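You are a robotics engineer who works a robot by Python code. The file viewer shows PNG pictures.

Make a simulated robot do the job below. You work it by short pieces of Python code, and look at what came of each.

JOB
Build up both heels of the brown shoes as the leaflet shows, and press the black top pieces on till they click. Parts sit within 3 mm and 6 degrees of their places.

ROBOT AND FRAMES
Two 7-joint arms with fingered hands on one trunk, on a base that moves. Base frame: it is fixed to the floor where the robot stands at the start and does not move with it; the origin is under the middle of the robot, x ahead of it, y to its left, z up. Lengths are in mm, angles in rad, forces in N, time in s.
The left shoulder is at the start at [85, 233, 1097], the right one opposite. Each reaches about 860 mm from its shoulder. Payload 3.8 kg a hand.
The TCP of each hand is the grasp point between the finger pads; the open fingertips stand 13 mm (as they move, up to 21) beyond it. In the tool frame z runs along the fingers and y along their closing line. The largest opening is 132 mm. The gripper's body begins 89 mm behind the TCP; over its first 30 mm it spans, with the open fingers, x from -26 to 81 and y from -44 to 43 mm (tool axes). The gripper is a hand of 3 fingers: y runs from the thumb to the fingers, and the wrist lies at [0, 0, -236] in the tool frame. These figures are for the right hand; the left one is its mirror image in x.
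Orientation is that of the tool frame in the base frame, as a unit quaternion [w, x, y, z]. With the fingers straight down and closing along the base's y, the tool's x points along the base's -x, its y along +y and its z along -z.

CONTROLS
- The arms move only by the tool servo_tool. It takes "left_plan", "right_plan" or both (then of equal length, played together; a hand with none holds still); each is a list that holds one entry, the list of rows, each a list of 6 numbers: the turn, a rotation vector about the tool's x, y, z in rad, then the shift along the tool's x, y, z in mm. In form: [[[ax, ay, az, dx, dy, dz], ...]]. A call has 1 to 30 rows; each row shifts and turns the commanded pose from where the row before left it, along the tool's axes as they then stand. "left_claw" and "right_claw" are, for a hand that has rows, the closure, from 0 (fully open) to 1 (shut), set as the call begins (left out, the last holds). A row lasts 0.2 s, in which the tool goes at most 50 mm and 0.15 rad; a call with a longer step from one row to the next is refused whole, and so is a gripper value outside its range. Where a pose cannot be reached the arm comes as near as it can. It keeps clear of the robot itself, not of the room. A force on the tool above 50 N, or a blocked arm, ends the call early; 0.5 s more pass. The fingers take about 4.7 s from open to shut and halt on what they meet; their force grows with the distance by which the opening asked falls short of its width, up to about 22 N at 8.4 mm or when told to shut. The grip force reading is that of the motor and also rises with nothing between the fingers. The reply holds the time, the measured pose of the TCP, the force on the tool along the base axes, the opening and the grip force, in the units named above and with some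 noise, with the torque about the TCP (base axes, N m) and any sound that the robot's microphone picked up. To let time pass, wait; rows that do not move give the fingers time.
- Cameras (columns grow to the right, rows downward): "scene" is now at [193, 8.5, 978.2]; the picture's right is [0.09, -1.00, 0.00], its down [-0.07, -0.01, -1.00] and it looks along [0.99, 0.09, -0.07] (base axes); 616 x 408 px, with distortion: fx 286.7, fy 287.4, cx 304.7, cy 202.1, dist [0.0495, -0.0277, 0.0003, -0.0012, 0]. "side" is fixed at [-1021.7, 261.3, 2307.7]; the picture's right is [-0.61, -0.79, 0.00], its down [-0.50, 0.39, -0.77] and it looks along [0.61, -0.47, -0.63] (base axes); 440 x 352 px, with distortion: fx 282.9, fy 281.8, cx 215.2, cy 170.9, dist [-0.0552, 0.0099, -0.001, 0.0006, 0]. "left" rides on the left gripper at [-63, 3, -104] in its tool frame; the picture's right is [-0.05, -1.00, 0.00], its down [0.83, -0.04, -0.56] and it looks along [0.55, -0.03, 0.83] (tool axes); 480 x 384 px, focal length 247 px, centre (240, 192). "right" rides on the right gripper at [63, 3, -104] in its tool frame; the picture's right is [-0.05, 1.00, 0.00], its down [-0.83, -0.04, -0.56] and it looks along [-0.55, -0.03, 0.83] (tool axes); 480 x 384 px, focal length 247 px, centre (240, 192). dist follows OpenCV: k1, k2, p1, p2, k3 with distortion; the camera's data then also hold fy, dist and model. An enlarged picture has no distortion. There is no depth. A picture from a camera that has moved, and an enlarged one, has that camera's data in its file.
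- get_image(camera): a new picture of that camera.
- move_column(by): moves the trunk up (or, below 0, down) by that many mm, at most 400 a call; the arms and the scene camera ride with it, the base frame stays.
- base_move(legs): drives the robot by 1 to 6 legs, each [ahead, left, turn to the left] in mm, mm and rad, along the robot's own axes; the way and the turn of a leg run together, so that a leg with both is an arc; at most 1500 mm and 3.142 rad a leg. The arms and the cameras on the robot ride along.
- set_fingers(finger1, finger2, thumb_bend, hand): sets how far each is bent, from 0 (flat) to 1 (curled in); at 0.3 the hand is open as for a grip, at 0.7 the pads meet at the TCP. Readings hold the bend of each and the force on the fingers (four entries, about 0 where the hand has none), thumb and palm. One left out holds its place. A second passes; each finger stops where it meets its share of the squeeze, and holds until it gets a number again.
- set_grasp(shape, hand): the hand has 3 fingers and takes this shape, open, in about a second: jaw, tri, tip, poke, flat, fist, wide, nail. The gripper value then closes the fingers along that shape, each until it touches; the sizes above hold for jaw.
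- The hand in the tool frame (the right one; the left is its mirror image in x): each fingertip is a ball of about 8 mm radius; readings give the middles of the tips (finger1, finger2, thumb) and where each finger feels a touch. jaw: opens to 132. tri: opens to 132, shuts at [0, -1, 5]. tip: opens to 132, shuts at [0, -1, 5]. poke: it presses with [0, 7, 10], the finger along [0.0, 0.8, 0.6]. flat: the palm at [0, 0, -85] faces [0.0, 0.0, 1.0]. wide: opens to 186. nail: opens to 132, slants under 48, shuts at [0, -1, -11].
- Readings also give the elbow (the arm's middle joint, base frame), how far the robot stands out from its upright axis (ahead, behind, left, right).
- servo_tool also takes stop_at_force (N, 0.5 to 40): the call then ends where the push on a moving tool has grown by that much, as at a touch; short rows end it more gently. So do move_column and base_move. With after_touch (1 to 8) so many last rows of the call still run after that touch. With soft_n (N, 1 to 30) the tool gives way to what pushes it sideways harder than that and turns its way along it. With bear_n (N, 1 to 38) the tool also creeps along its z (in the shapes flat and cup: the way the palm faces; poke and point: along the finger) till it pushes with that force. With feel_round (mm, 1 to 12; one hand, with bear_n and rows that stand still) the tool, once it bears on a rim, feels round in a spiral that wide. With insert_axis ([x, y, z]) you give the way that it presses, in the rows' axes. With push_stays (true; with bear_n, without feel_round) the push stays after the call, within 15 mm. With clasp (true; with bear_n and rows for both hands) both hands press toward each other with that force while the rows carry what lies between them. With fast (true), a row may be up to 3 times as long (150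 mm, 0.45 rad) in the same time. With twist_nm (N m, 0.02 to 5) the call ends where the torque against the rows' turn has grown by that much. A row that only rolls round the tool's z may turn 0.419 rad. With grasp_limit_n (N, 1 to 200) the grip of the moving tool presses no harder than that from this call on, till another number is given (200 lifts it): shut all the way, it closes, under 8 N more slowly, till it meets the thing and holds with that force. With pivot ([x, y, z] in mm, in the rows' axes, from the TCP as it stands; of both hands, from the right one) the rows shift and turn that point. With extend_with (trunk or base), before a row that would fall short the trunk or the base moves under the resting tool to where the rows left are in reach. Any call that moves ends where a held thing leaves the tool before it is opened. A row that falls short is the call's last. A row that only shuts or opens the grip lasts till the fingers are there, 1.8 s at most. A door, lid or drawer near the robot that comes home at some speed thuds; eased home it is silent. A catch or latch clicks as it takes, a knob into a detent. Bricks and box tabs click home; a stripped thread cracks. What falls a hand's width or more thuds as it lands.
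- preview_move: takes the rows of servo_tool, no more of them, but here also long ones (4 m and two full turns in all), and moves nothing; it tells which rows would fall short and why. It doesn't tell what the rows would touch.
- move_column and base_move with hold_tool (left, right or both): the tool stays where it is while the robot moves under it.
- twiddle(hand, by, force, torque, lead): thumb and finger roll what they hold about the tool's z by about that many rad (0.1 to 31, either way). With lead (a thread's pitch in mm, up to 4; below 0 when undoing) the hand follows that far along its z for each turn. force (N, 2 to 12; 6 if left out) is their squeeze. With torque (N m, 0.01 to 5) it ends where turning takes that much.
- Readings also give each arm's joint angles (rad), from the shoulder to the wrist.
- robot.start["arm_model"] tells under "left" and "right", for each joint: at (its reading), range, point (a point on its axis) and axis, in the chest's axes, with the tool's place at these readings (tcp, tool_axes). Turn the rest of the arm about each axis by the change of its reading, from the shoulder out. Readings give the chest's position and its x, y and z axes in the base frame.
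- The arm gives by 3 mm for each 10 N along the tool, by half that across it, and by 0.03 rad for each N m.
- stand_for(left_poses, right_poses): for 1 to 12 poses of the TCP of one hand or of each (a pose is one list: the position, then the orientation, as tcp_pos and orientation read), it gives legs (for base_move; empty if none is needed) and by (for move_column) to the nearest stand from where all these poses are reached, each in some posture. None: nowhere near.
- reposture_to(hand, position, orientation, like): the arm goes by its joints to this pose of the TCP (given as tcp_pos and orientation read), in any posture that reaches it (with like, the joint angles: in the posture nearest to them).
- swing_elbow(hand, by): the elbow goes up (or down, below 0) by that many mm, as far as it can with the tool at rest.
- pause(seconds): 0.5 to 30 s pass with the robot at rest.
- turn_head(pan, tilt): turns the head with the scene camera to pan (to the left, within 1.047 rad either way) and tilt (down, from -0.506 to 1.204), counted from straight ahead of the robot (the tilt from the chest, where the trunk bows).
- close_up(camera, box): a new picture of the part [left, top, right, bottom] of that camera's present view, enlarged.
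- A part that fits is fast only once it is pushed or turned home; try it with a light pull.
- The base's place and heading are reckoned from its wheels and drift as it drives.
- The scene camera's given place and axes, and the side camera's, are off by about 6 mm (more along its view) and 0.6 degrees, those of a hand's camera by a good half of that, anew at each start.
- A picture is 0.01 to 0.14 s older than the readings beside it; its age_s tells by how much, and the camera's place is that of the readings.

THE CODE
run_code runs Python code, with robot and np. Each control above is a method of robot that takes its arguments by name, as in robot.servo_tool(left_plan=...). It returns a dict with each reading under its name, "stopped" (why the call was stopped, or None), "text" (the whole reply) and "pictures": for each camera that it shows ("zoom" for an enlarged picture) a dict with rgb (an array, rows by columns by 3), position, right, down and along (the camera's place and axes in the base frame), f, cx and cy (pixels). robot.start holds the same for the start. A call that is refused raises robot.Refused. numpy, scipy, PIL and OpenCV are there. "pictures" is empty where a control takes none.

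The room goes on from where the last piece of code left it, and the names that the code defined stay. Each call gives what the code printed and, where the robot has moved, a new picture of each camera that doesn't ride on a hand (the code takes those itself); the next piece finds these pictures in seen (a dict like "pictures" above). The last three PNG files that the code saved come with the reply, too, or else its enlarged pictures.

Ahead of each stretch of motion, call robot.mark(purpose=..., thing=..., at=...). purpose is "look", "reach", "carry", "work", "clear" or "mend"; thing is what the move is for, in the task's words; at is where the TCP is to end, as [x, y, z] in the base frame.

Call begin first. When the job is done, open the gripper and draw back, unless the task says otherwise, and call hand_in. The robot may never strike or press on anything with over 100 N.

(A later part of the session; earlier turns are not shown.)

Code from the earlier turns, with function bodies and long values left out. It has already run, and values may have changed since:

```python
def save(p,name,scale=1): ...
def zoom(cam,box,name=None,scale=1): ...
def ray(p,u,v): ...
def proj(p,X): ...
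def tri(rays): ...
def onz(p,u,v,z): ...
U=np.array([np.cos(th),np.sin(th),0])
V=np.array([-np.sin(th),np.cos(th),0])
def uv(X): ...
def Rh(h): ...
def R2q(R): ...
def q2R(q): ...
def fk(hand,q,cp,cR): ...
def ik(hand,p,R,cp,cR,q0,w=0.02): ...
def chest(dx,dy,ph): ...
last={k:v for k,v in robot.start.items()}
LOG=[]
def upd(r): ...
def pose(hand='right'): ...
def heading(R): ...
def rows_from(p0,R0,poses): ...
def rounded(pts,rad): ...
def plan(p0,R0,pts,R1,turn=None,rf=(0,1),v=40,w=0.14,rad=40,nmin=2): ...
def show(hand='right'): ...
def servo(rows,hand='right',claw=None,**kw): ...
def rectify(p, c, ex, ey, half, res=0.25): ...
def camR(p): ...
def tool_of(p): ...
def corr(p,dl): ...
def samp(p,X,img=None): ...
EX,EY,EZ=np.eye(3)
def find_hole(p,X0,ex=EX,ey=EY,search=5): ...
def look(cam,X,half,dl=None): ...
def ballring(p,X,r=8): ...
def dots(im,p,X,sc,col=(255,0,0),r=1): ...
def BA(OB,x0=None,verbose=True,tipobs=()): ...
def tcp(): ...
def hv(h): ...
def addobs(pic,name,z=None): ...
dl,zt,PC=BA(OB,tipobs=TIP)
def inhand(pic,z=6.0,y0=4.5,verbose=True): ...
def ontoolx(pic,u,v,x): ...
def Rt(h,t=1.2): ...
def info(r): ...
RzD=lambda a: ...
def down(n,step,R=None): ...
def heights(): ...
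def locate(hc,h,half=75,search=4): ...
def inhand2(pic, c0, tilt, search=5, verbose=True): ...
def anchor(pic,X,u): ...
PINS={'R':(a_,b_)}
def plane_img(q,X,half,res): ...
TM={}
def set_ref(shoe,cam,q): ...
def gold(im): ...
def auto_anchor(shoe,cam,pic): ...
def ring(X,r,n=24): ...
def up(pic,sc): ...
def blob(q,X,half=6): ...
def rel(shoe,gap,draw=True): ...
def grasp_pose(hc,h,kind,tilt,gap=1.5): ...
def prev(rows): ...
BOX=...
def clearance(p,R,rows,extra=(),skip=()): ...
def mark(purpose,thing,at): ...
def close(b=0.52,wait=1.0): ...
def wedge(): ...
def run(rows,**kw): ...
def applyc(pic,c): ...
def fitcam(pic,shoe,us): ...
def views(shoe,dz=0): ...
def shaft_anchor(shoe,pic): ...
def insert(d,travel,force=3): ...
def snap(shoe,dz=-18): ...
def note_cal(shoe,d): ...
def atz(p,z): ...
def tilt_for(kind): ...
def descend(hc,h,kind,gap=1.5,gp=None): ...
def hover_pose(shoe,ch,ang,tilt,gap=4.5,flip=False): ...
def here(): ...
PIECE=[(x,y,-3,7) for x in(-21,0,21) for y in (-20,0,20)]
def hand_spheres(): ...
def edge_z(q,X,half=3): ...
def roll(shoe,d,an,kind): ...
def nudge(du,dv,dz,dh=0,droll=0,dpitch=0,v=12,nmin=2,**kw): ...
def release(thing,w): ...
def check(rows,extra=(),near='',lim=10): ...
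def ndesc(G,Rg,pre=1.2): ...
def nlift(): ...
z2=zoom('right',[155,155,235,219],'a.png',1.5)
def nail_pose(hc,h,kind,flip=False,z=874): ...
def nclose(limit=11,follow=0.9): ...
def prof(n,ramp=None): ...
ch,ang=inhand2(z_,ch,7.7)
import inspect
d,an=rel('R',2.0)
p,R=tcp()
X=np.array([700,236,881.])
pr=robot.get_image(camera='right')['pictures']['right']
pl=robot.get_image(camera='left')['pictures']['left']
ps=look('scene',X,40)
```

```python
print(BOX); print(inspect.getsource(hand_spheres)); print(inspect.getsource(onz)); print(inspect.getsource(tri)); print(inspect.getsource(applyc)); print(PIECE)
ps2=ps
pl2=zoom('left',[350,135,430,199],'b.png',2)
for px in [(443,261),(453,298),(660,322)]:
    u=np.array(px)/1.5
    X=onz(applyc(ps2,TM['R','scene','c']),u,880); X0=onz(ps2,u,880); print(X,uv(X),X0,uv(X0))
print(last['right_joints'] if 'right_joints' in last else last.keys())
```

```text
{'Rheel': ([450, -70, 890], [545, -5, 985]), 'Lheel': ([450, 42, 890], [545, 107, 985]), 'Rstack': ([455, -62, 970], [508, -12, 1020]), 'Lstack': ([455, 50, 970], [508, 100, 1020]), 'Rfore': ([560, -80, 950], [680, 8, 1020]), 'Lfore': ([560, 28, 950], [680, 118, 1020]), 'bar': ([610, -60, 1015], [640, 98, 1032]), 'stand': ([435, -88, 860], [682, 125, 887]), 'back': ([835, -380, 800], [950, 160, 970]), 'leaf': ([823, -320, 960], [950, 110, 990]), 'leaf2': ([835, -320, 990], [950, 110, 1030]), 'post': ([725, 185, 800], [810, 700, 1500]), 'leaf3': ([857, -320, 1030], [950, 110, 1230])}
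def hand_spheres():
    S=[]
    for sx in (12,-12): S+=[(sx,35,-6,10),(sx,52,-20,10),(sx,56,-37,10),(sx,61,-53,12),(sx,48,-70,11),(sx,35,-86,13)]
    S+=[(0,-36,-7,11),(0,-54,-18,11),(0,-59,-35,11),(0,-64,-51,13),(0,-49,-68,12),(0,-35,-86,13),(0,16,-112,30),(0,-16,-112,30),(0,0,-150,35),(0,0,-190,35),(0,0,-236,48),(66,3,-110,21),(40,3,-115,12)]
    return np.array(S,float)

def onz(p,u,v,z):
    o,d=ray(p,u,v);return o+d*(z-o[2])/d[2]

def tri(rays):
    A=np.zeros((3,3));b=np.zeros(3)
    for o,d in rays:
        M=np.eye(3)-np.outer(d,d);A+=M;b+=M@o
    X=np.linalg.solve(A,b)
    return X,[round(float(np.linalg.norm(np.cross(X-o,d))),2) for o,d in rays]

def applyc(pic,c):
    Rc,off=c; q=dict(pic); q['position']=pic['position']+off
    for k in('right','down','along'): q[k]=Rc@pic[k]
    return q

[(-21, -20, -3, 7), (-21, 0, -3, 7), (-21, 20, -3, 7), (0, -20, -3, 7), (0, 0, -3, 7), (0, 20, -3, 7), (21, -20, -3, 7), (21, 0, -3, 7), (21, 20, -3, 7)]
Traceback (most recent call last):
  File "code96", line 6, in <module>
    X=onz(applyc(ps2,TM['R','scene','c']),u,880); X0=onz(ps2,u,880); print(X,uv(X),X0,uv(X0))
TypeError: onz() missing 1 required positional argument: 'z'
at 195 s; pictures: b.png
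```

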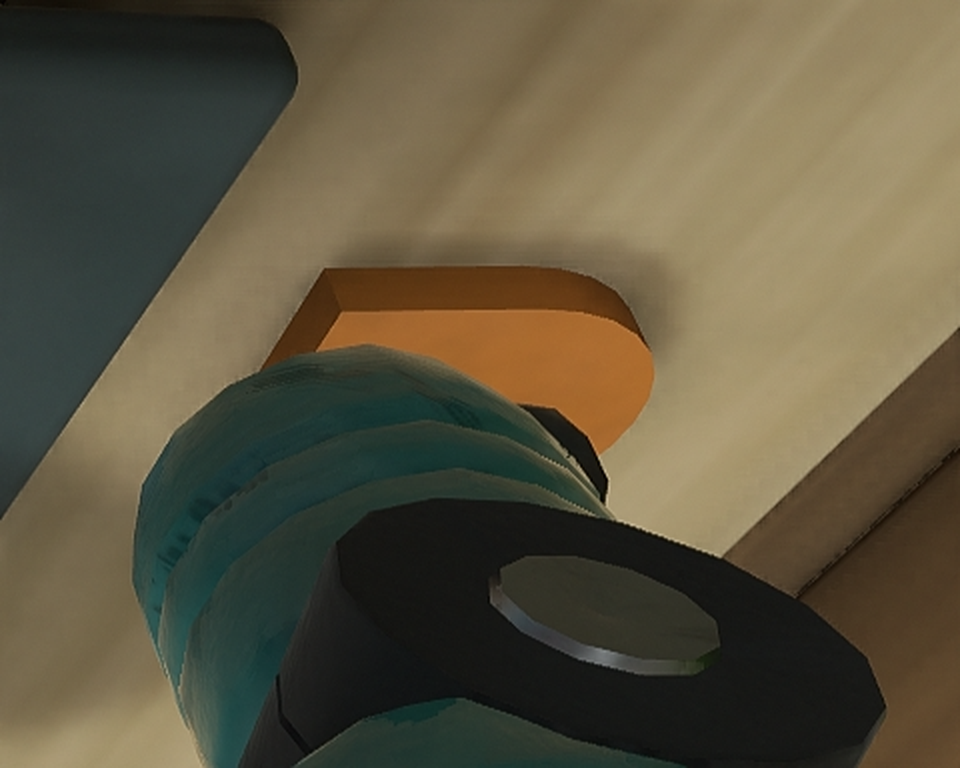

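```python
qs=applyc(ps2,TM['R','scene','c']); ql=applyc(pl2,TM['L','left','c'])
for z in (878,880,882):
    P=[onz(qs,*(np.array(px)/1.5),z) for px in [(443,261),(453,298),(660,322),(330,324)]]
    print(z,[uv(x) for x in P],np.linalg.norm(P[0]-P[1]))
    P=[onz(ps2,*(np.array(px)/1.5),z) for px in [(443,261),(453,298),(660,322),(330,324)]]
    print(' raw',[uv(x) for x in P],np.linalg.norm(P[0]-P[1]))
    P=[onz(ql,*(np.array(px)/2),z) for px in [(342,311),(318,350),(540,309),(652,372)]]
    print(' left',[uv(x) for x in P])
print([uv(onz(ql,*(np.array(px)/2),871)) for px in [(724,555),(958,330),(326,268)]], [uv(onz(ql,*(np.array(px)/2),886)) for px in [(290,105),(5,515)]])
print([k for k in last.keys()])
# toe tips
pt=zoom('left',[300,190,400,270],'a.png',2)
```

```text
878 [array([773.44,  47.53, 878.  ]), array([750.9 ,  45.82, 878.  ]), array([739.66,  19.42, 878.  ]), array([734.91,  61.14, 878.  ])] 22.60080538211773
 raw [array([780.24,  46.27, 878.  ]), array([757.1 ,  44.46, 878.  ]), array([745.71,  17.08, 878.  ]), array([740.56,  60.29, 878.  ])] 23.212953102290026
 left [array([725.21,  65.12, 878.  ]), array([726.12,  56.9 , 878.  ]), array([752.19,  67.33, 878.  ]), array([775.63,  55.42, 878.  ])]
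880 [array([764.22,  47.38, 880.  ]), array([742.14,  45.7 , 880.  ]), array([731.13,  19.84, 880.  ]), array([726.48,  60.71, 880.  ])] 22.140908491173704
 raw [array([771.11,  46.1 , 880.  ]), array([748.42,  44.32, 880.  ]), array([737.25,  17.48, 880.  ]), array([732.2 ,  59.85, 880.  ])] 22.760458889769655
 left [array([723.43,  67.28, 880.  ]), array([724.33,  59.12, 880.  ]), array([750.22,  69.47, 880.  ]), array([773.49,  57.65, 880.  ])]
882 [array([755.01,  47.22, 882.  ]), array([733.39,  45.58, 882.  ]), array([722.6 ,  20.26, 882.  ]), array([718.05,  60.28, 882.  ])] 21.681011600229482
 raw [array([761.97,  45.93, 882.  ]), array([739.73,  44.19, 882.  ]), array([728.79,  17.87, 882.  ]), array([723.84,  59.41, 882.  ])] 22.30796467724938
 left [array([721.65,  69.43, 882.  ]), array([722.54,  61.33, 882.  ]), array([748.24,  71.61, 882.  ]), array([771.34,  59.87, 882.  ])]
[array([821.18,   5.51, 871.  ]), array([820.92,  59.43, 871.  ]), array([724.56,  66.16, 871.  ])] [array([691.87, 110.48, 886.  ]), array([692.13,  26.76, 886.  ])]
['stopped', 'text', 'clock', 'left_tcp_pos', 'left_orientation', 'left_force', 'left_moment', 'left_grip_width', 'left_gripper_force', 'left_shape', 'left_bend', 'left_finger forces', 'left_fingertips', 'left_joint angles', 'left_elbow', 'right_tcp_pos', 'right_orientation', 'right_force', 'right_moment', 'right_grip_width', 'right_gripper_force', 'right_shape', 'right_bend', 'right_finger forces', 'right_fingertips', 'right_joint angles', 'right_elbow', 'trunk travel left (down, up)', 'robot x, y, heading', 'stands out', 'chest position', 'chest axes', 'head pan, tilt', 'pictures', 'arm_model', "left joints allow a turn about the tool's z of", "right joints allow a turn about the tool's z of", 'stopped in row 6 (right hand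)', 'left_mean force', 'right_mean force', 'right_touch', 'stopped in row 8 (right hand)', 'stopped in row 4 (right hand)', 'stopped in row 5 (right hand)', 'stopped in row 2 (right hand)', 'stopped in row 17 (right hand)', 'stopped in row 9 (right hand)', 'a touch in row 10; it went on from row 12', 'stopped in row 3 (right hand)', 'stopped in row 15 (right hand)', 'a touch in row 11; it went on from row 14']
at 195 s; pictures: a.png
```

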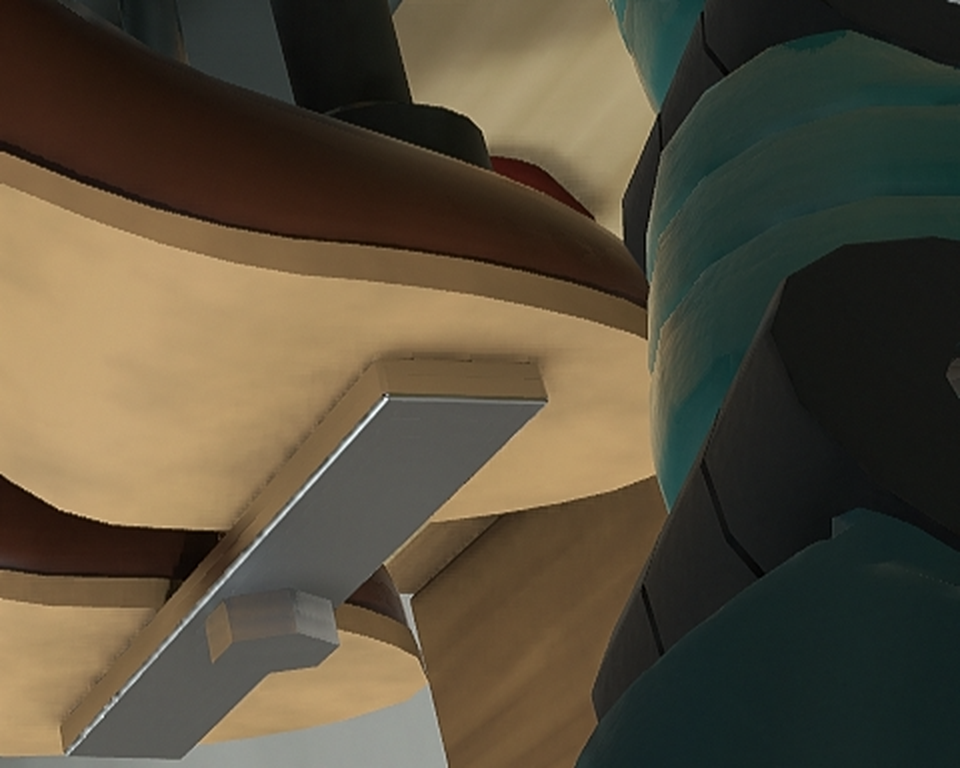

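```python
def W(u,v,z): return u*U+v*V+z*EZ
hc_or2=W(749.8,46,881.4); h_or2=200.0
G,Rg=nail_pose(hc_or2,h_or2,'or',flip=True); print(uv(G),heading(Rg))
p,R=here(); p1=p+[0,0,18]
A=W(735,18,1048)
rows=plan(p,R,[atz(p,1058),W(690,10,1058),A],Rt(18,8)); print(len(rows),prev(rows))
def chain(p,R,segs):
    rows=[]
    for pts,R1 in segs:
        rows+=plan(p,R,pts,R1,v=60); p,R=pts[-1],R1
    return rows
rows=chain(p,R,[([atz(p,1058),W(690,10,1058),A],Rt(18,8)),([W(738,18,905),G+[0,0,15],G],Rg)]); print(len(rows),prev(rows))
print(last['right_elbow'],last['right_joint angles'],last['chest position'],last['trunk travel left (down, up)'])
ph=zoom('left',[150,230,310,358],'a.png',2); q=applyc(ph,TM['R','left','c']); im=up(ph,2)
for s in hand_spheres():
    c=p+R@s[:3]; pts=np.array([c+s[3]*(np.cos(t)*U+np.sin(t)*EZ) for t in np.linspace(0,6.28,24)]); dots(im,q,pts,2)
save(im[::-1,::-1].copy(),'a.png')
```

```text
[751.34  46.13 874.  ] 20.00000000000001
11 every row is in reach
right fingertips at the last pose, as now bent (base frame): [[726.0, 231.0, 1062.0], [733.0, 209.0, 1062.0], [672.0, 201.0, 1054.0]]
12 every row is in reach
right fingertips at the last pose, as now bent (base frame): [[736.0, 264.0, 884.0], [745.0, 241.0, 884.0], [683.0, 232.0, 885.0]]
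[532.4, -207.4, 1243.4] [2.391, 1.063, -1.372, 2.243, 1.929, -1.487, 1.681] [142.7, 68.1, 1085.1] [-385.0, 97.0]
at 195 s; pictures: scene, side, a.png
```

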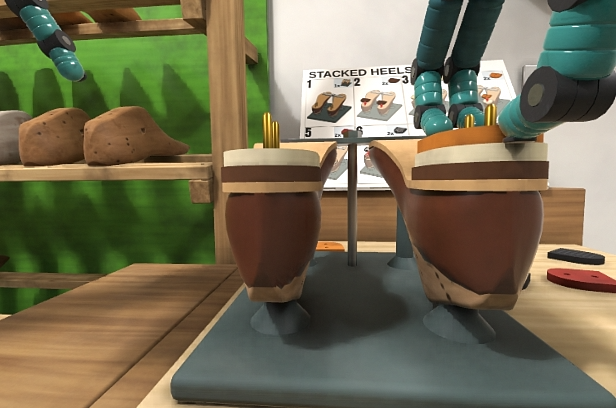

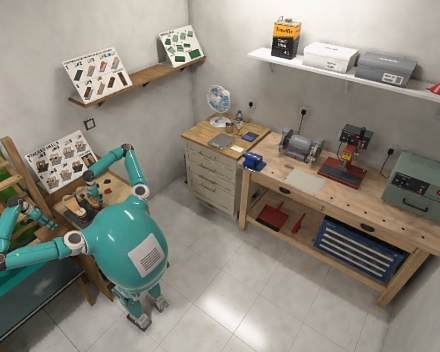

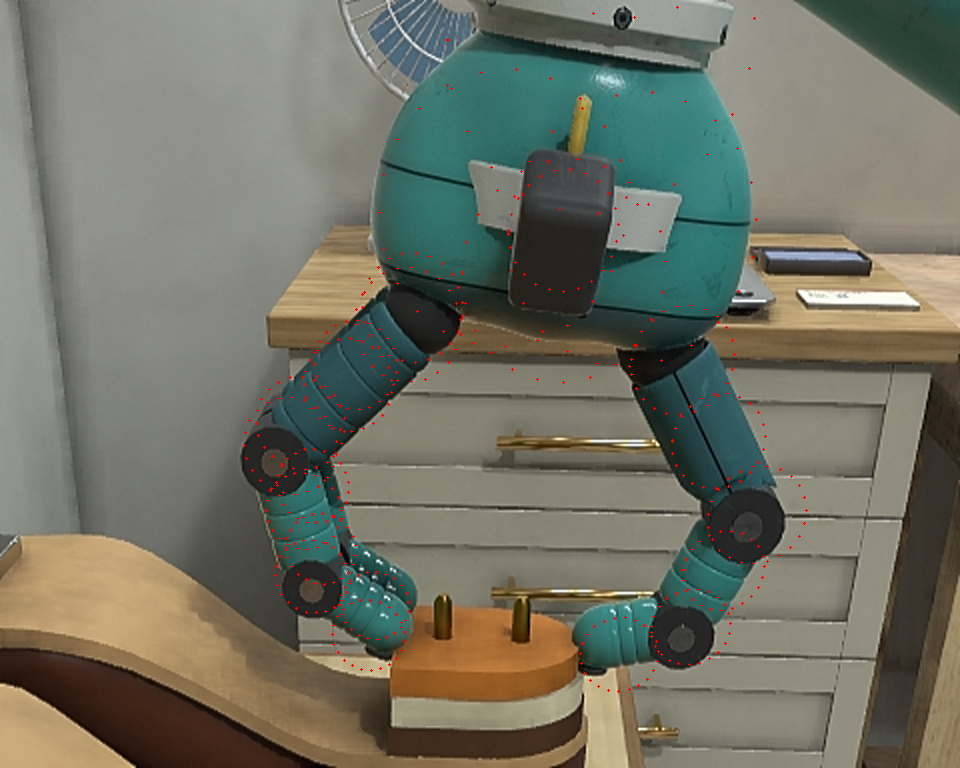

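```python
release('orange heel piece',54.5)
p,R=here(); A=W(735,18,1040)
rows=plan(p,R,[atz(p,1060),W(700,10,1060),A],Rt(18,6),rad=30); check(rows,near='R')
mark('reach','orange heel piece',G)
r=servo(rows); info(r)
pr=robot.get_image(camera='right')['pictures']['right']; save(pr,'a.png',2); prA=pr
snap('R')
```

```text
right t 196.8 p [ 476.2   88.3 1011.5] hd 16.21 tilt [7.43 2.28] F [-0.2, 0.1, -0.3] M [0.0, -0.04, -0.03] w 54.4 gf 0.1 stop: None
   tcp [ 476.19   89.62 1011.06] ff [0.1, 0.0, 0.0, 0.0, 0.0, 0.0] tips [[11.8, 36.2, -6.0], [-11.9, 35.7, -5.2], [0.1, -36.1, -6.8]] touch None mean None []
10 every row is in reach
right fingertips at the last pose, as now bent (base frame): [[733.0, 234.0, 1050.0], [740.0, 211.0, 1050.0], [669.0, 200.0, 1043.0]] {'Rheel': (23, 0, (0, -36, -7)), 'Rstack': (-2, 0, (0, -36, -7)), 'Rfore': (19, 9, (0, -36, -7)), 'Lfore': (21, 9, (0, -36, -7)), 'bar': (20, 7, (0, -36, -7))}
right t 199.3 p [ 703.2  210.8 1041.6] hd 18.42 tilt [5.69 1.82] F [1.3, -0.7, -1.2] M [-0.03, -0.02, -0.02] w 54.4 gf 0.0 stop: None
   tcp [ 703.83  211.85 1040.53] ff [0.0, 0.1, 0.0, 0.0, 0.0, 0.0] tips [[12.3, 35.6, -6.8], [-12.6, 35.0, -5.8], [0.1, -36.1, -6.8]] touch None mean None []
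at 199 s; pictures: scene, side, a.png, b.png, c.png
```

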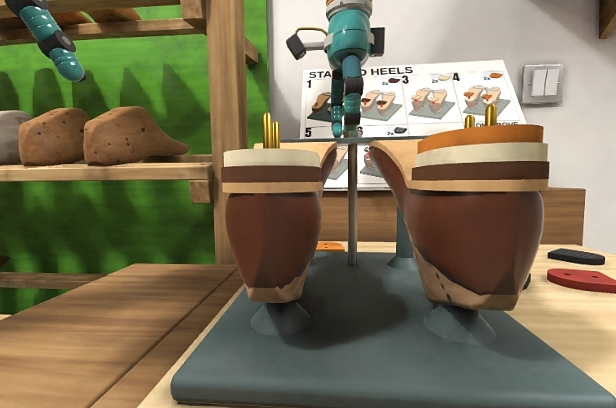

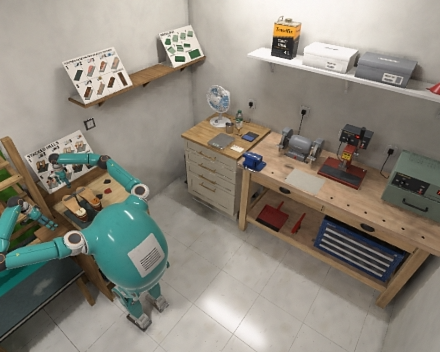

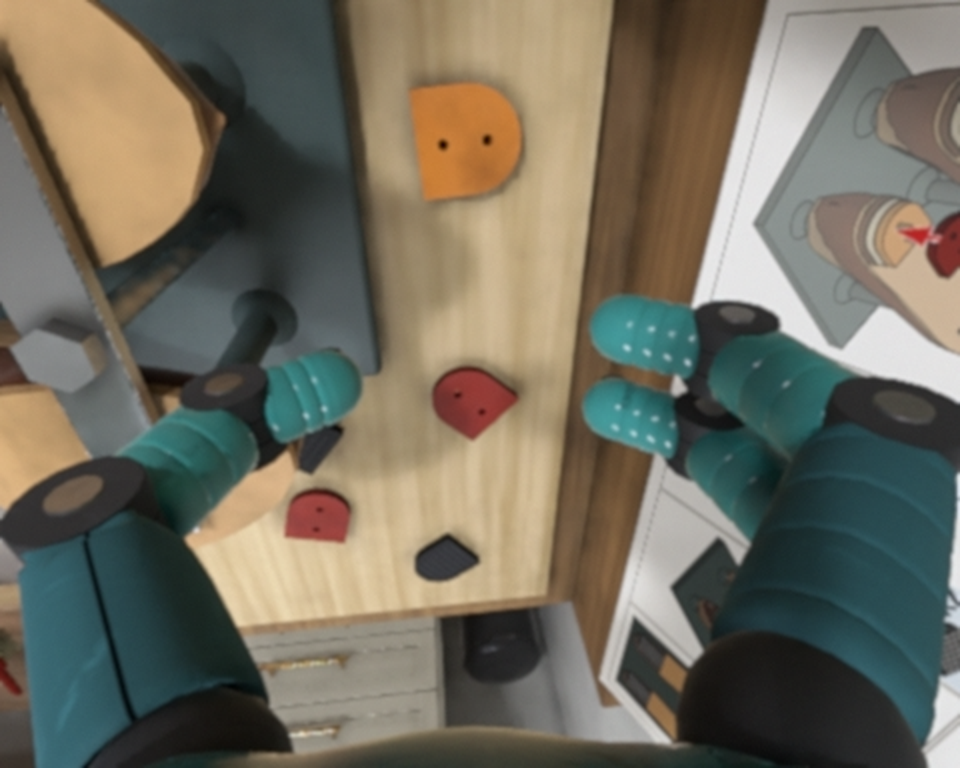

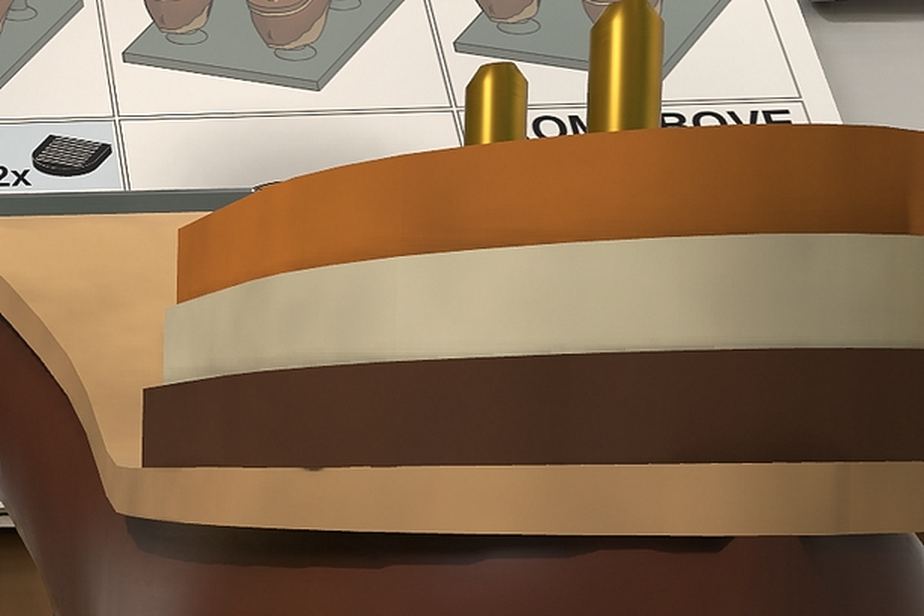

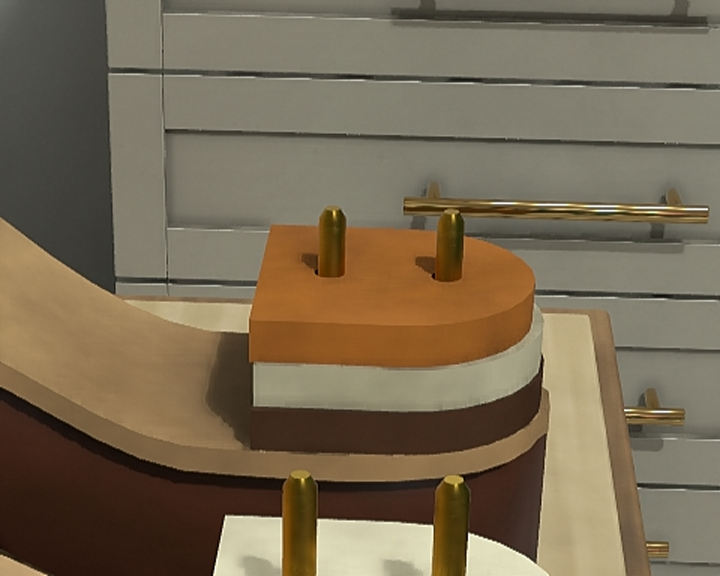

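```python
q=corr(prA,dl)
hc_or2,h_or2,z1=locate(hc_or2,h_or2,half=50,search=9); print(uv(hc_or2))
for z in (985,1000,1010):
    print('toe',z,[uv(onz(q,*(np.array(px)/2),z)).round(0)[:2] for px in [(222,118),(205,140),(192,200),(150,245),(105,267),(295,470),(270,520),(110,385),(190,385)]])
for z in (960,970):
    print('leaf',z,[uv(onz(q,*(np.array(px)/2),z)).round(0)[:2] for px in [(770,0),(692,295),(602,670)]])
print('back',[uv(onz(q,*(np.array(px)/2),862)).round(0)[:2] for px in [(660,0),(625,250),(572,598)]])
print('board',[uv(onz(q,*(np.array(px)/2),872)).round(0)[:2] for px in [(614,0),(548,598)]])
picsA={}
for k,X in [('rd2',[749.5,91.5,881]),('bk2',[767,-75,881]),('rd1',[663,-34,881])]:
    picsA[k]=look('right',np.array(X,float),40,dl)
save(np.hstack([picsA[k]['rgb'] for k in picsA]),'a.png')
pl=robot.get_image(camera='left')['pictures']['left']; save(up(pl,2)[::-1,::-1].copy(),'b.png')
print(last['right_elbow'],last['right_joint angles'],last['chest position'])
```

```text
piece [706.85 245.26 881.4 ] sp 21.97 hd 199.99 r 2.72 2.73 e 0.02 0.02
[746.51  50.05 881.4 ]
toe 985 [array([669.,  71.]), array([663.,  65.]), array([654.,  49.]), array([638.,  36.]), array([622.,  29.]), array([662., -62.]), array([645., -92.]), array([606., -15.]), array([633., -17.])]
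toe 1000 [array([674.,  72.]), array([669.,  67.]), array([661.,  52.]), array([646.,  40.]), array([631.,  34.]), array([668., -49.]), array([652., -76.]), array([617.,  -6.]), array([642.,  -7.])]
toe 1010 [array([678.,  73.]), array([672.,  68.]), array([665.,  54.]), array([651.,  43.]), array([637.,  38.]), array([671., -40.]), array([657., -65.]), array([624.,   0.]), array([647.,  -1.])]
leaf 960 [array([839., 100.]), array([838.,  -2.]), array([ 840., -317.])]
leaf 970 [array([833.,  99.]), array([832.,   3.]), array([ 834., -296.])]
back [array([843., 108.]), array([845., -14.]), array([ 848., -372.])]
board [array([817., 107.]), array([ 819., -352.])]
[540.0, -53.7, 1215.5] [2.351, 0.579, -1.435, 0.939, 1.822, -1.676, 0.833] [143.6, 68.6, 1084.4]
at 199 s; pictures: a.png, b.png
```

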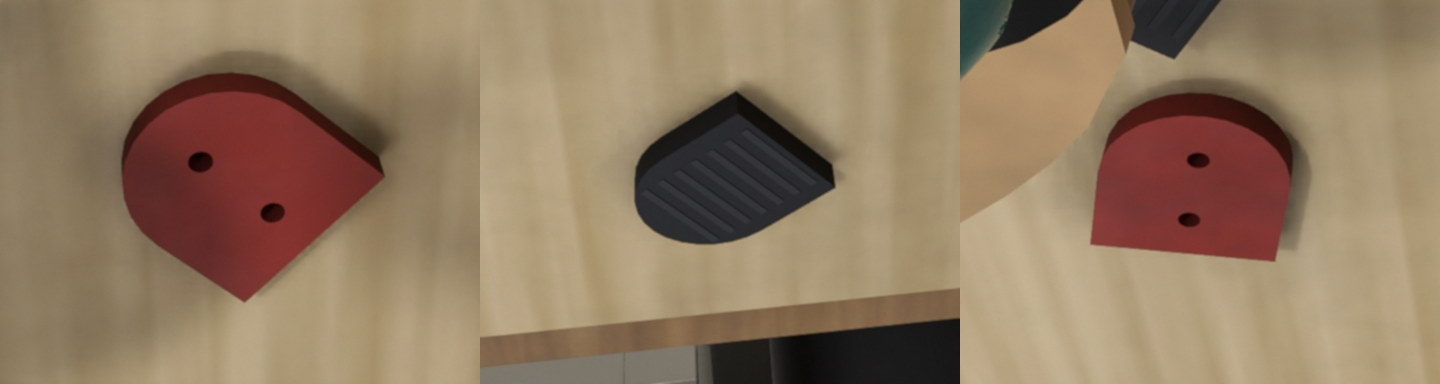

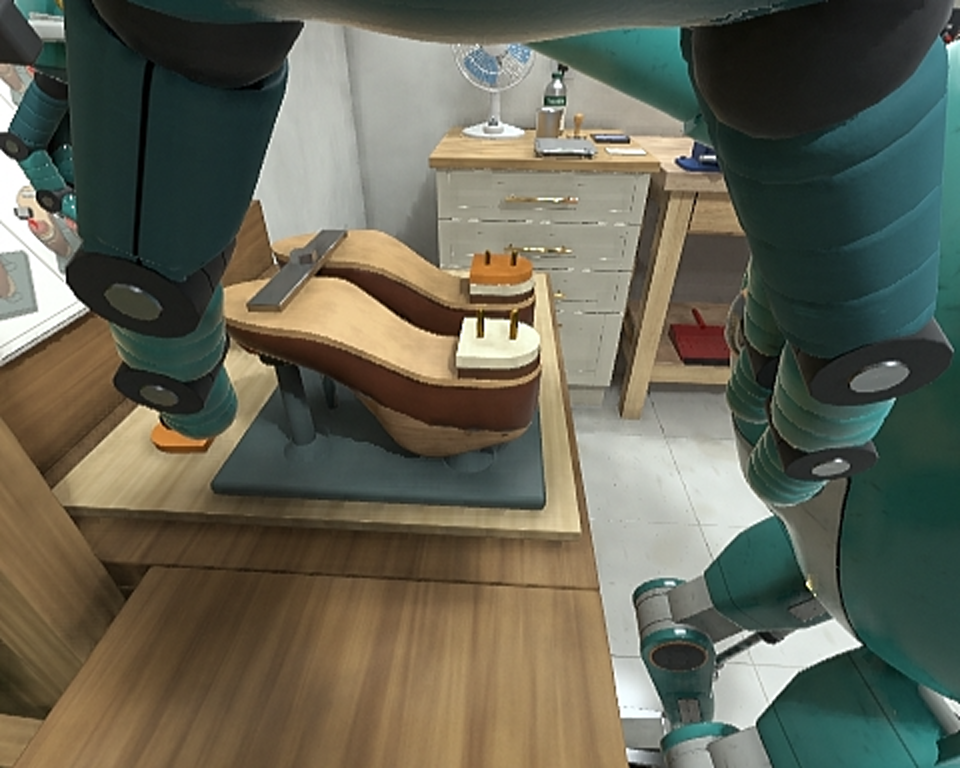

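```python
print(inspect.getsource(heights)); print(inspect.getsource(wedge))
BOX['Lfore']=([560,28,950],[652,118,1020]); BOX['Ltoe']=([650,48,960],[677,100,1012])
BOX['Rfore']=([560,-80,950],[652,4,1020]); BOX['Rtoe']=([650,-64,960],[677,-10,1012])
BOX['leaf']=([830,-320,960],[950,110,990]); BOX['back']=([843,-380,800],[950,160,970]); BOX['stand']=([435,-88,860],[692,125,887])
G,Rg=nail_pose(hc_or2,h_or2,'or',flip=True); print(uv(G))
p,R=here()
rows=plan(p,R,[W(745,28,990),W(746,34,915),G+[0,0,20]],Rg,v=24,rad=25,rf=(0,0.5)); check(rows,lim=9)
r=servo(rows); info(r)
hc2,h2,z2=locate(hc_or2,h_or2,half=110,search=5); save(z2,'a.png',1.5)
print(last['right_elbow'],last['right_joint angles'])
```

```text
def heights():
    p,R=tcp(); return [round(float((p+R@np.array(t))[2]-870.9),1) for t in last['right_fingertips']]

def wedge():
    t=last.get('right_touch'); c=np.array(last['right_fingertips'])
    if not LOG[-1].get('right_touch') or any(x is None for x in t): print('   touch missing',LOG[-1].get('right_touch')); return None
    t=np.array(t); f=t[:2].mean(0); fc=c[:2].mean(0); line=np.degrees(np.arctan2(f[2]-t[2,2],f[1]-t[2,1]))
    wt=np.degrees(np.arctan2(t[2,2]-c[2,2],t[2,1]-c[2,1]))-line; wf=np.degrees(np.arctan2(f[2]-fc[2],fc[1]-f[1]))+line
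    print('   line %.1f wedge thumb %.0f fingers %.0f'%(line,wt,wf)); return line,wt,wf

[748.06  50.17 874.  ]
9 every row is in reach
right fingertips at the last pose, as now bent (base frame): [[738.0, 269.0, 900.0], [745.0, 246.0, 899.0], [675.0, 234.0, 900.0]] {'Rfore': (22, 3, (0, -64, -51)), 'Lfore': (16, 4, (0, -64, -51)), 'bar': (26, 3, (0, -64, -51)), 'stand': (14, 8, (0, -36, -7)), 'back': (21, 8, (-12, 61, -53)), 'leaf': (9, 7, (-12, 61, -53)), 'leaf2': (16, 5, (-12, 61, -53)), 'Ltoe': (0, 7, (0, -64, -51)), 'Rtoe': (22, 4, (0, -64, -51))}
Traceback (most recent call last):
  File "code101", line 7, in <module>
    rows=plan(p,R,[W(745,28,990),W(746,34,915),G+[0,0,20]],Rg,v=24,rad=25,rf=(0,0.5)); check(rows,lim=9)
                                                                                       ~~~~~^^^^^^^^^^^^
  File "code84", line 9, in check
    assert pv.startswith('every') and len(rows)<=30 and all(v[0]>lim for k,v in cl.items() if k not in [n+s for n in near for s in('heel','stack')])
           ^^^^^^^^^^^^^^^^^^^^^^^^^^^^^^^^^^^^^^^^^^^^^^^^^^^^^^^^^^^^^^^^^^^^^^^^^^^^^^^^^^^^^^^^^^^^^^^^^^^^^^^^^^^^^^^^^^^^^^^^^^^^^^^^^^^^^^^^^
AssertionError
at 199 s; pictures: scene, side
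```

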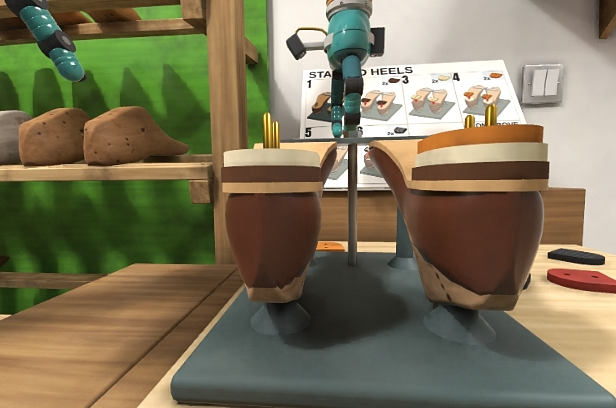

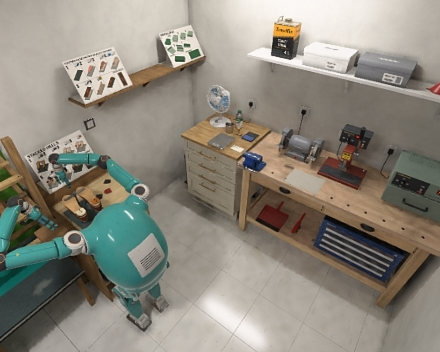

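```python
qq=applyc(pt,TM['L','left','c'])
def onv(q,px,v):
    o,d=ray(q,*px); return o+d*(v-o@V)/(d@V)
print([uv(onv(qq,np.array(px)/2,80)).round(0) for px in [(645,280),(600,225),(550,192),(490,170),(330,112)]])
print([uv(onv(qq,np.array(px)/2,-35)).round(0) for px in [(385,567),(405,600),(415,635),(428,685)]])
qq=applyc(pl,TM['L','left','c'])
print('leaf corner',[uv(onv(qq,np.array([959-px[0],767-px[1]])/2,vv)).round(0) for px in [(0,372),(85,312)] for vv in (100,50,0)])
o,d1=ray(qq,*(np.array([959-0,767-372])/2)); o,d2=ray(qq,*(np.array([959-85,767-312])/2)); n=np.cross(d1,d2)
for px in [(770,0),(692,295),(602,670)]:
    o2,dd=ray(q,*(np.array(px)/2)); print(uv(o2+dd*((o-o2)@n)/(dd@n)))
```

```text
[array([664.,  80., 997.]), array([660.,  80., 989.]), array([654.,  80., 984.]), array([646.,  80., 980.]), array([625.,  80., 972.])]
[array([674., -35., 994.]), array([ 676.,  -35., 1000.]), array([ 677.,  -35., 1007.]), array([ 677.,  -35., 1016.])]
leaf corner [array([819., 100., 969.]), array([883.,  50., 934.]), array([948.,   0., 899.]), array([ 737.,  100., 1017.]), array([786.,  50., 991.]), array([835.,   0., 965.])]
[842.25 100.31 955.3 ]
[834.8    0.41 964.74]
[ 825.2  -266.3   983.92]
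at 199 s; pictures: none, as the robot has not moved
```

```python
BOX['Ltoe']=([650,50,980],[675,100,1016]); BOX['Rtoe']=([650,-64,980],[678,-10,1016]); BOX['leaf']=([832,-320,958],[950,110,990])
BOX['Lfore']=([560,28,960],[652,118,1020]); BOX['Rfore']=([560,-80,960],[652,4,1020])
p,R=here()
rows=plan(p,R,[W(742,26,990),W(743,32,915),G+[0,0,18]],Rg,v=22,rad=25,rf=(0,0.5)); check(rows,lim=10)
r=servo(rows); info(r)
hc2,h2,z2=locate(hc_or2,h_or2,half=110,search=5); save(z2,'a.png',1.5)
print(last['right_elbow'],last['right_joint angles'])
```

```text
10 every row is in reach
right fingertips at the last pose, as now bent (base frame): [[738.0, 269.0, 898.0], [745.0, 246.0, 897.0], [674.0, 234.0, 898.0]] {'Rfore': (19, 4, (0, -64, -51)), 'Lfore': (14, 4, (0, -64, -51)), 'bar': (23, 3, (0, -64, -51)), 'stand': (12, 9, (0, -54, -18)), 'back': (21, 9, (-12, 61, -53)), 'leaf': (12, 8, (-12, 61, -53)), 'leaf2': (18, 6, (-12, 61, -53)), 'Ltoe': (11, 6, (0, -64, -51)), 'Rtoe': (20, 4, (0, -64, -51))}
right t 201.8 p [707.4 244.7 892. ] hd 19.95 tilt [ 0.19 -0.13] F [0.0, 0.3, 0.0] M [-0.01, 0.0, -0.02] w 54.4 gf 0.1 stop: None
   tcp [709.   246.24 891.64] ff [0.1, 0.0, 0.0, 0.0, 0.1, 0.0] tips [[12.3, 35.6, -6.8], [-12.6, 35.0, -5.8], [0.1, -36.1, -6.8]] touch None mean None []
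   piece [707.87 245.01 881.4 ] sp 21.94 hd 200.06 r 2.68 2.68 e 0.03 0.02
[540.1, -2.2, 1128.6] [2.147, 0.37, -1.491, 0.723, 1.785, -1.545, 0.728]
at 202 s; pictures: scene, side, a.png
```

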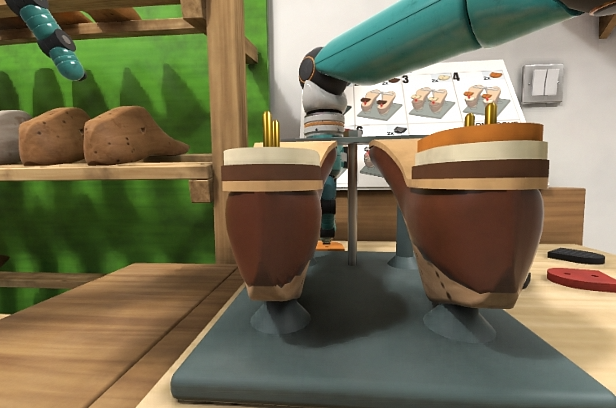

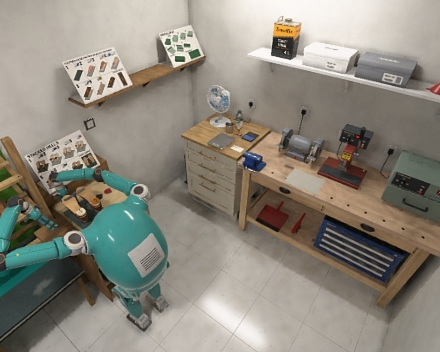

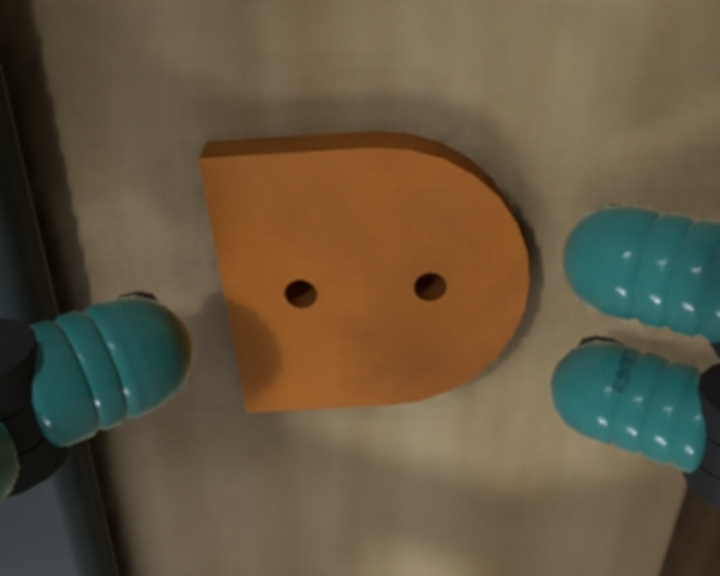

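```python
for r_ in LOG[-48:]:
    if r_.get('right_shape')!='nail' and 'right_fingertips' not in r_: continue
    try:
        p_=np.array(r_['right_tcp_pos']); 
        if p_[2]<900 or r_.get('right_touch'): print(r_['clock'],r_.get('right_shape'),'z',p_[2],'w',r_['right_grip_width'],'Fz',r_['right_force'][2],'tipz',[t[2] for t in r_['right_fingertips']],'tipy',[t[1] for t in r_['right_fingertips']],'touch',[t and t[1:] for t in (r_.get('right_touch') or [])])
    except Exception as e: print(e)
```

```text
105.3 fingers z 875.2 w 54.9 Fz 2.2 tipz [5.6, 6.1, -11.0] tipy [50.0, 49.9, -17.4] touch [[48.0, 10.0], [50.4, 11.9], [-10.9, -6.1]]
106.2 fingers z 883.6 w 54.2 Fz -0.4 tipz [6.0, 5.4, -10.7] tipy [48.7, 48.8, -18.5] touch [[42.3, 5.3], [41.9, 5.0], [-10.9, -7.3]]
111.7 fingers z 1019.6 w 54.1 Fz -0.2 tipz [6.0, 5.4, -10.7] tipy [48.7, 48.8, -18.5] touch [[42.3, 4.9], [41.7, 4.5], [-10.8, -7.2]]
112.4 fingers z 1017.0 w 54.1 Fz -0.3 tipz [6.0, 5.4, -10.7] tipy [48.7, 48.8, -18.5] touch [[41.3, 5.1], [41.6, 4.9], [-11.1, -7.4]]
116.5 fingers z 982.0 w 54.1 Fz 0.0 tipz [6.0, 5.4, -10.7] tipy [48.7, 48.8, -18.5] touch [[41.9, 5.4], [46.9, 9.0], [-10.5, -6.4]]
117.5 fingers z 982.0 w 62.7 Fz 1.6 tipz [5.5, 6.1, -10.7] tipy [57.2, 57.6, -18.5] touch [None, [59.3, 14.5], None]
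121.3 fingers z 896.7 w 63.1 Fz 0.0 tipz [4.7, 5.4, -10.7] tipy [58.1, 57.6, -18.5] touch []
124.1 fingers z 874.9 w 62.5 Fz 1.8 tipz [4.7, 5.4, -11.1] tipy [58.1, 57.6, -16.7] touch [None, None, [-15.4, -0.7]]
125.6 fingers z 876.3 w 52.2 Fz 1.7 tipz [6.0, 5.6, -11.7] tipy [45.7, 46.0, -18.8] touch [[39.3, 5.1], [40.9, 6.8], [-14.2, -4.5]]
126.1 fingers z 876.3 w 52.2 Fz 2.7 tipz [6.0, 5.6, -11.0] tipy [45.7, 46.0, -18.6] touch [[39.3, 4.5], [42.6, 8.5], [-12.8, -5.6]]
126.9 fingers z 881.9 w 52.3 Fz 0.1 tipz [6.1, 5.6, -10.5] tipy [44.2, 45.2, -20.3] touch [[37.7, 5.0], [37.6, 5.1], [-14.1, -5.6]]
127.4 fingers z 882.0 w 52.3 Fz 0.0 tipz [6.1, 5.6, -10.5] tipy [44.2, 45.2, -20.3] touch [[38.1, 4.9], [37.4, 4.4], [-14.2, -4.9]]
127.9 fingers z 884.1 w 52.3 Fz -1.5 tipz [6.1, 5.6, -10.5] tipy [44.2, 45.2, -20.3] touch [[38.2, 4.9], [38.0, 5.2], [-13.4, -4.6]]
130.1 fingers z 877.0 w 52.2 Fz 1.5 tipz [6.1, 5.6, -10.5] tipy [44.2, 45.2, -20.3] touch [[38.3, 5.8], [37.9, 5.2], [-14.8, -6.8]]
131.0 fingers z 876.6 w 57.7 Fz 1.0 tipz [6.3, 6.0, -10.7] tipy [51.9, 50.4, -19.0] touch [None, None, [-17.8, 0.4]]
131.8 fingers z 875.7 w 56.4 Fz 4.6 tipz [6.2, 6.2, -11.7] tipy [50.6, 49.7, -17.5] touch [None, None, [-17.1, -1.1]]
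132.7 fingers z 876.4 w 51.8 Fz 5.3 tipz [5.8, 5.8, -11.0] tipy [44.5, 43.2, -18.6] touch [[37.9, 5.0], [38.4, 5.1], [-16.2, -4.2]]
133.8 fingers z 883.7 w 52.2 Fz 0.2 tipz [6.0, 4.9, -8.7] tipy [42.9, 43.0, -22.5] touch [[35.9, 5.2], [36.3, 5.0], [-15.6, -5.1]]
134.5 fingers z 895.3 w 48.0 Fz 0.4 tipz [6.7, 5.4, -10.0] tipy [40.1, 39.9, -20.6] touch []
138.3 nail z 893.3 w 58.2 Fz -0.9 tipz [-3.4, -2.7, -4.2] tipy [37.3, 38.5, -38.9] touch []
140.4 nail z 878.6 w 58.2 Fz 0.9 tipz [-3.4, -2.7, -4.2] tipy [37.3, 38.5, -38.9] touch []
141.3 nail z 876.3 w 56.8 Fz 6.9 tipz [-4.9, -4.8, -6.5] tipy [34.5, 33.7, -36.6] touch [[32.3, 4.2], [32.2, 4.0], [-35.5, 3.8]]
142.1 nail z 874.5 w 55.3 Fz 5.3 tipz [-6.2, -5.8, -6.7] tipy [31.3, 30.5, -36.3] touch [[26.6, 0.8], [24.2, -0.7], [-32.3, 2.3]]
143.4 nail z 882.9 w 54.0 Fz -0.2 tipz [-5.9, -6.2, -8.8] tipy [32.9, 32.0, -31.2] touch [[26.8, -4.0], [26.3, -4.7], [-24.2, -7.6]]
149.1 nail z 1020.7 w 52.2 Fz 0.6 tipz [-9.1, -6.8, -7.8] tipy [31.8, 31.3, -34.4] touch [[26.2, -7.8], [25.3, -5.7], [-26.5, -8.5]]
149.8 nail z 1016.0 w 52.0 Fz 0.1 tipz [-9.1, -6.8, -9.5] tipy [31.8, 31.3, -34.6] touch [[26.2, -7.2], [25.0, -6.8], [-27.3, -7.7]]
153.5 nail z 985.3 w 51.8 Fz 1.2 tipz [-9.1, -6.8, -9.5] tipy [31.8, 31.3, -34.6] touch [[26.5, -7.0], [25.4, -6.5], [-27.0, -8.5]]
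158.4 nail z 895.4 w 54.8 Fz -0.4 tipz [-6.3, -5.5, -6.5] tipy [35.0, 36.6, -37.3] touch []
161.4 nail z 875.8 w 54.8 Fz 2.4 tipz [-6.3, -5.5, -6.5] tipy [35.0, 36.6, -37.3] touch [None, None, [-34.0, 3.2]]
162.8 nail z 875.3 w 45.9 Fz 0.1 tipz [-11.3, -11.1, -12.2] tipy [29.2, 28.6, -32.8] touch [[24.9, -2.8], [24.4, -3.5], [-26.8, -4.6]]
164.3 nail z 885.2 w 45.3 Fz -0.1 tipz [-11.3, -9.6, -12.2] tipy [29.2, 29.1, -32.8] touch [[24.9, -2.8], [24.9, -3.2], [-26.8, -2.7]]
169.9 nail z 1023.3 w 45.3 Fz -0.2 tipz [-11.3, -9.6, -12.2] tipy [29.2, 29.1, -32.8] touch [[24.9, -3.7], [24.6, -2.9], [-26.2, -2.6]]
170.6 nail z 1017.7 w 45.3 Fz 0.0 tipz [-11.3, -9.6, -12.2] tipy [29.2, 29.1, -32.8] touch [[24.7, -2.5], [25.1, -2.7], [-27.0, -2.8]]
174.3 nail z 987.4 w 45.3 Fz 1.1 tipz [-11.3, -9.6, -12.2] tipy [29.2, 29.1, -32.8] touch [[25.3, -2.9], [25.6, -2.6], [-27.1, -4.2]]
178.8 nail z 894.0 w 54.6 Fz -0.7 tipz [-6.1, -6.2, -8.5] tipy [35.0, 34.3, -36.6] touch []
182.2 nail z 874.2 w 54.1 Fz 5.1 tipz [-8.0, -6.7, -7.8] tipy [35.0, 34.7, -37.4] touch [[33.1, 1.3], None, [-34.7, 1.9]]
183.4 nail z 870.7 w 47.6 Fz 1.1 tipz [-10.4, -10.6, -9.3] tipy [30.5, 29.6, -32.9] touch [[24.5, -8.8], [24.6, -7.5], [-25.9, -7.6]]
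184.7 nail z 883.2 w 47.6 Fz -0.1 tipz [-10.4, -10.9, -9.3] tipy [30.5, 31.0, -32.9] touch [[25.8, -8.1], [24.9, -8.2], [-25.3, -9.3]]
190.6 nail z 1018.7 w 42.3 Fz 0.4 tipz [-9.4, -9.6, -12.0] tipy [30.1, 29.7, -31.8] touch [[26.7, -2.3], [26.7, -2.2], [-24.5, -5.7]]
191.6 nail z 1017.8 w 45.0 Fz 0.0 tipz [-10.7, -10.4, -11.4] tipy [29.0, 29.2, -31.9] touch [[24.9, -2.6], [25.4, -1.8], [-25.5, -7.3]]
194.5 nail z 994.8 w 45.0 Fz 2.4 tipz [-10.7, -10.4, -11.4] tipy [29.0, 29.2, -31.9] touch [[26.5, -2.5], [24.5, -2.4], [-25.8, -7.2]]
201.8 nail z 892.0 w 54.4 Fz 0.0 tipz [-6.8, -5.8, -6.8] tipy [35.6, 35.0, -36.1] touch []
at 202 s; pictures: none, as the robot has not moved
```

```python
G,Rg=nail_pose(hc2,h2,'or',flip=True); mark('reach','orange heel piece',G)
ndesc(G,Rg,pre=0.3)
```

```text
right t 204.3 p [709.1 245.7 875.1] hd 19.95 tilt [ 0.19 -0.13] F [1.3, 0.5, 0.7] M [-0.01, 0.01, 0.01] w 54.4 gf 0.0 stop: None
   tcp [709.33 246.6  877.16] ff [0.1, 0.0, 0.0, 0.0, 0.6, 0.0] tips [[12.3, 35.6, -6.8], [-12.6, 35.0, -5.8], [0.1, -36.1, -6.8]] touch [None, None, [0.6, -56.2, -10.2]] mean None ['a touch in row 9; it went on from row 13']
   heights [13.0, 12.1, 13.0]
at 204 s; pictures: scene, side, b.png
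```

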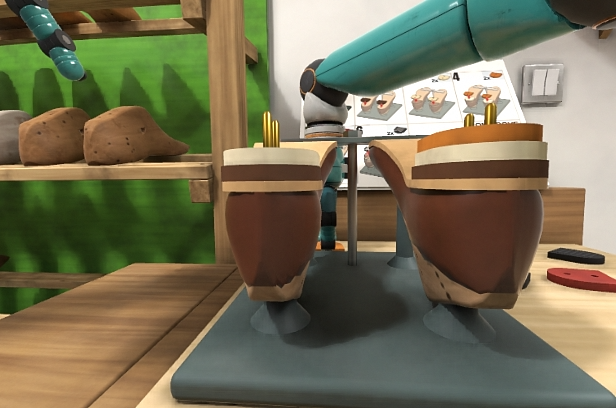

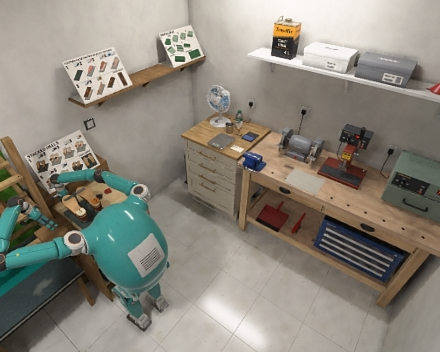

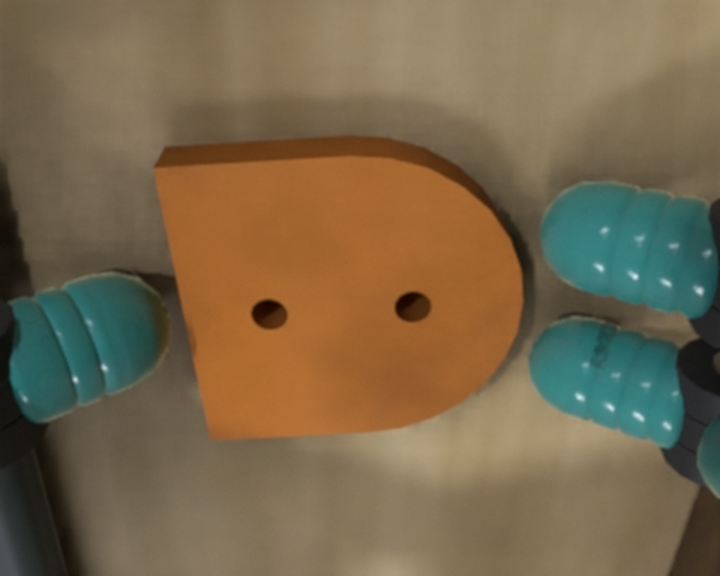

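```python
pic=zoom('right',[130,100,350,260]); c_,a_=inhand2(pic,[0,-1.5,-5.5],0); p,R=here(); print(p, ch)
```

```text
in hand [ 0.39 -1.56 -5.5 ] sp 21.88 ang 0.11 scaled [ 0.02 -1.59 -4.92] rad 2.69 e 0.03
[709.22 246.15 876.13] [ 1.52  1.32 -7.01]
at 204 s; pictures: 777_zoom.png
```

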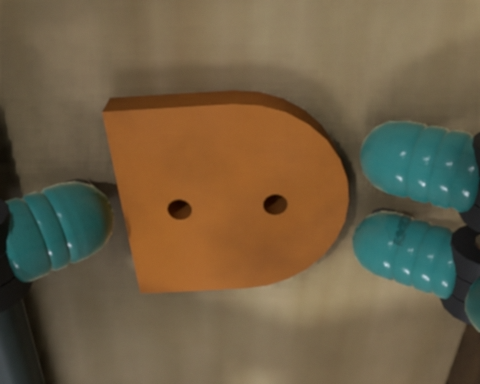

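```python
nclose(11,0.7); wedge()
T0=W(*uv(sum(PINS['L'])/2)[:2],1022); mark('carry','orange heel piece',atz(T0,995))
if min(np.array(last['right_finger forces'])[[0,1,4]])>1.5:
    pic,wd=nlift(); ch,ang=inhand2(pic,[0,-2.5,-6],0)
```

```text
right t 205.7 p [709.2 245.2 875.2] hd 19.79 tilt [-0.07 -0.09] F [2.8, 2.0, 3.7] M [-0.09, 0.23, -0.01] w 45.0 gf 10.7 stop: None
   tcp [710.33 245.24 875.47] ff [4.3, 5.0, 0.0, 0.1, 13.8, 0.0] tips [[12.3, 28.1, -10.9], [-11.9, 28.8, -10.6], [-0.2, -31.2, -10.7]] touch [[7.2, 23.7, -2.9], [-6.6, 25.4, -3.0], [0.5, -26.3, -1.8]] mean None []
   heights [15.4, 15.1, 15.3]
   line -1.3 wedge thumb 62 fingers 62
right t 207.0 p [709.2 243.5 884.4] hd 19.79 tilt [ 0.03 -0.16] F [0.4, -0.4, 0.1] M [0.02, 0.03, 0.04] w 44.8 gf 11.3 stop: None
   tcp [708.12 245.63 885.69] ff [4.0, 4.0, 0.0, 0.0, 7.9, 0.0] tips [[12.3, 28.1, -10.9], [-11.9, 28.8, -10.6], [-0.2, -31.2, -10.7]] touch [[6.6, 23.2, -2.5], [-7.0, 25.4, -2.9], [1.3, -25.9, -2.9]] mean None []
   line 0.2 wedge thumb 56 fingers 63
   heights [25.6, 25.4, 25.5]
   in hand [ 0.6  -2.45 -6.  ] sp 21.88 ang -0.32 scaled [ 0.23 -2.49 -5.41] rad 2.69 e 0.03
at 207 s; pictures: scene, side, c.png, a.png
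```

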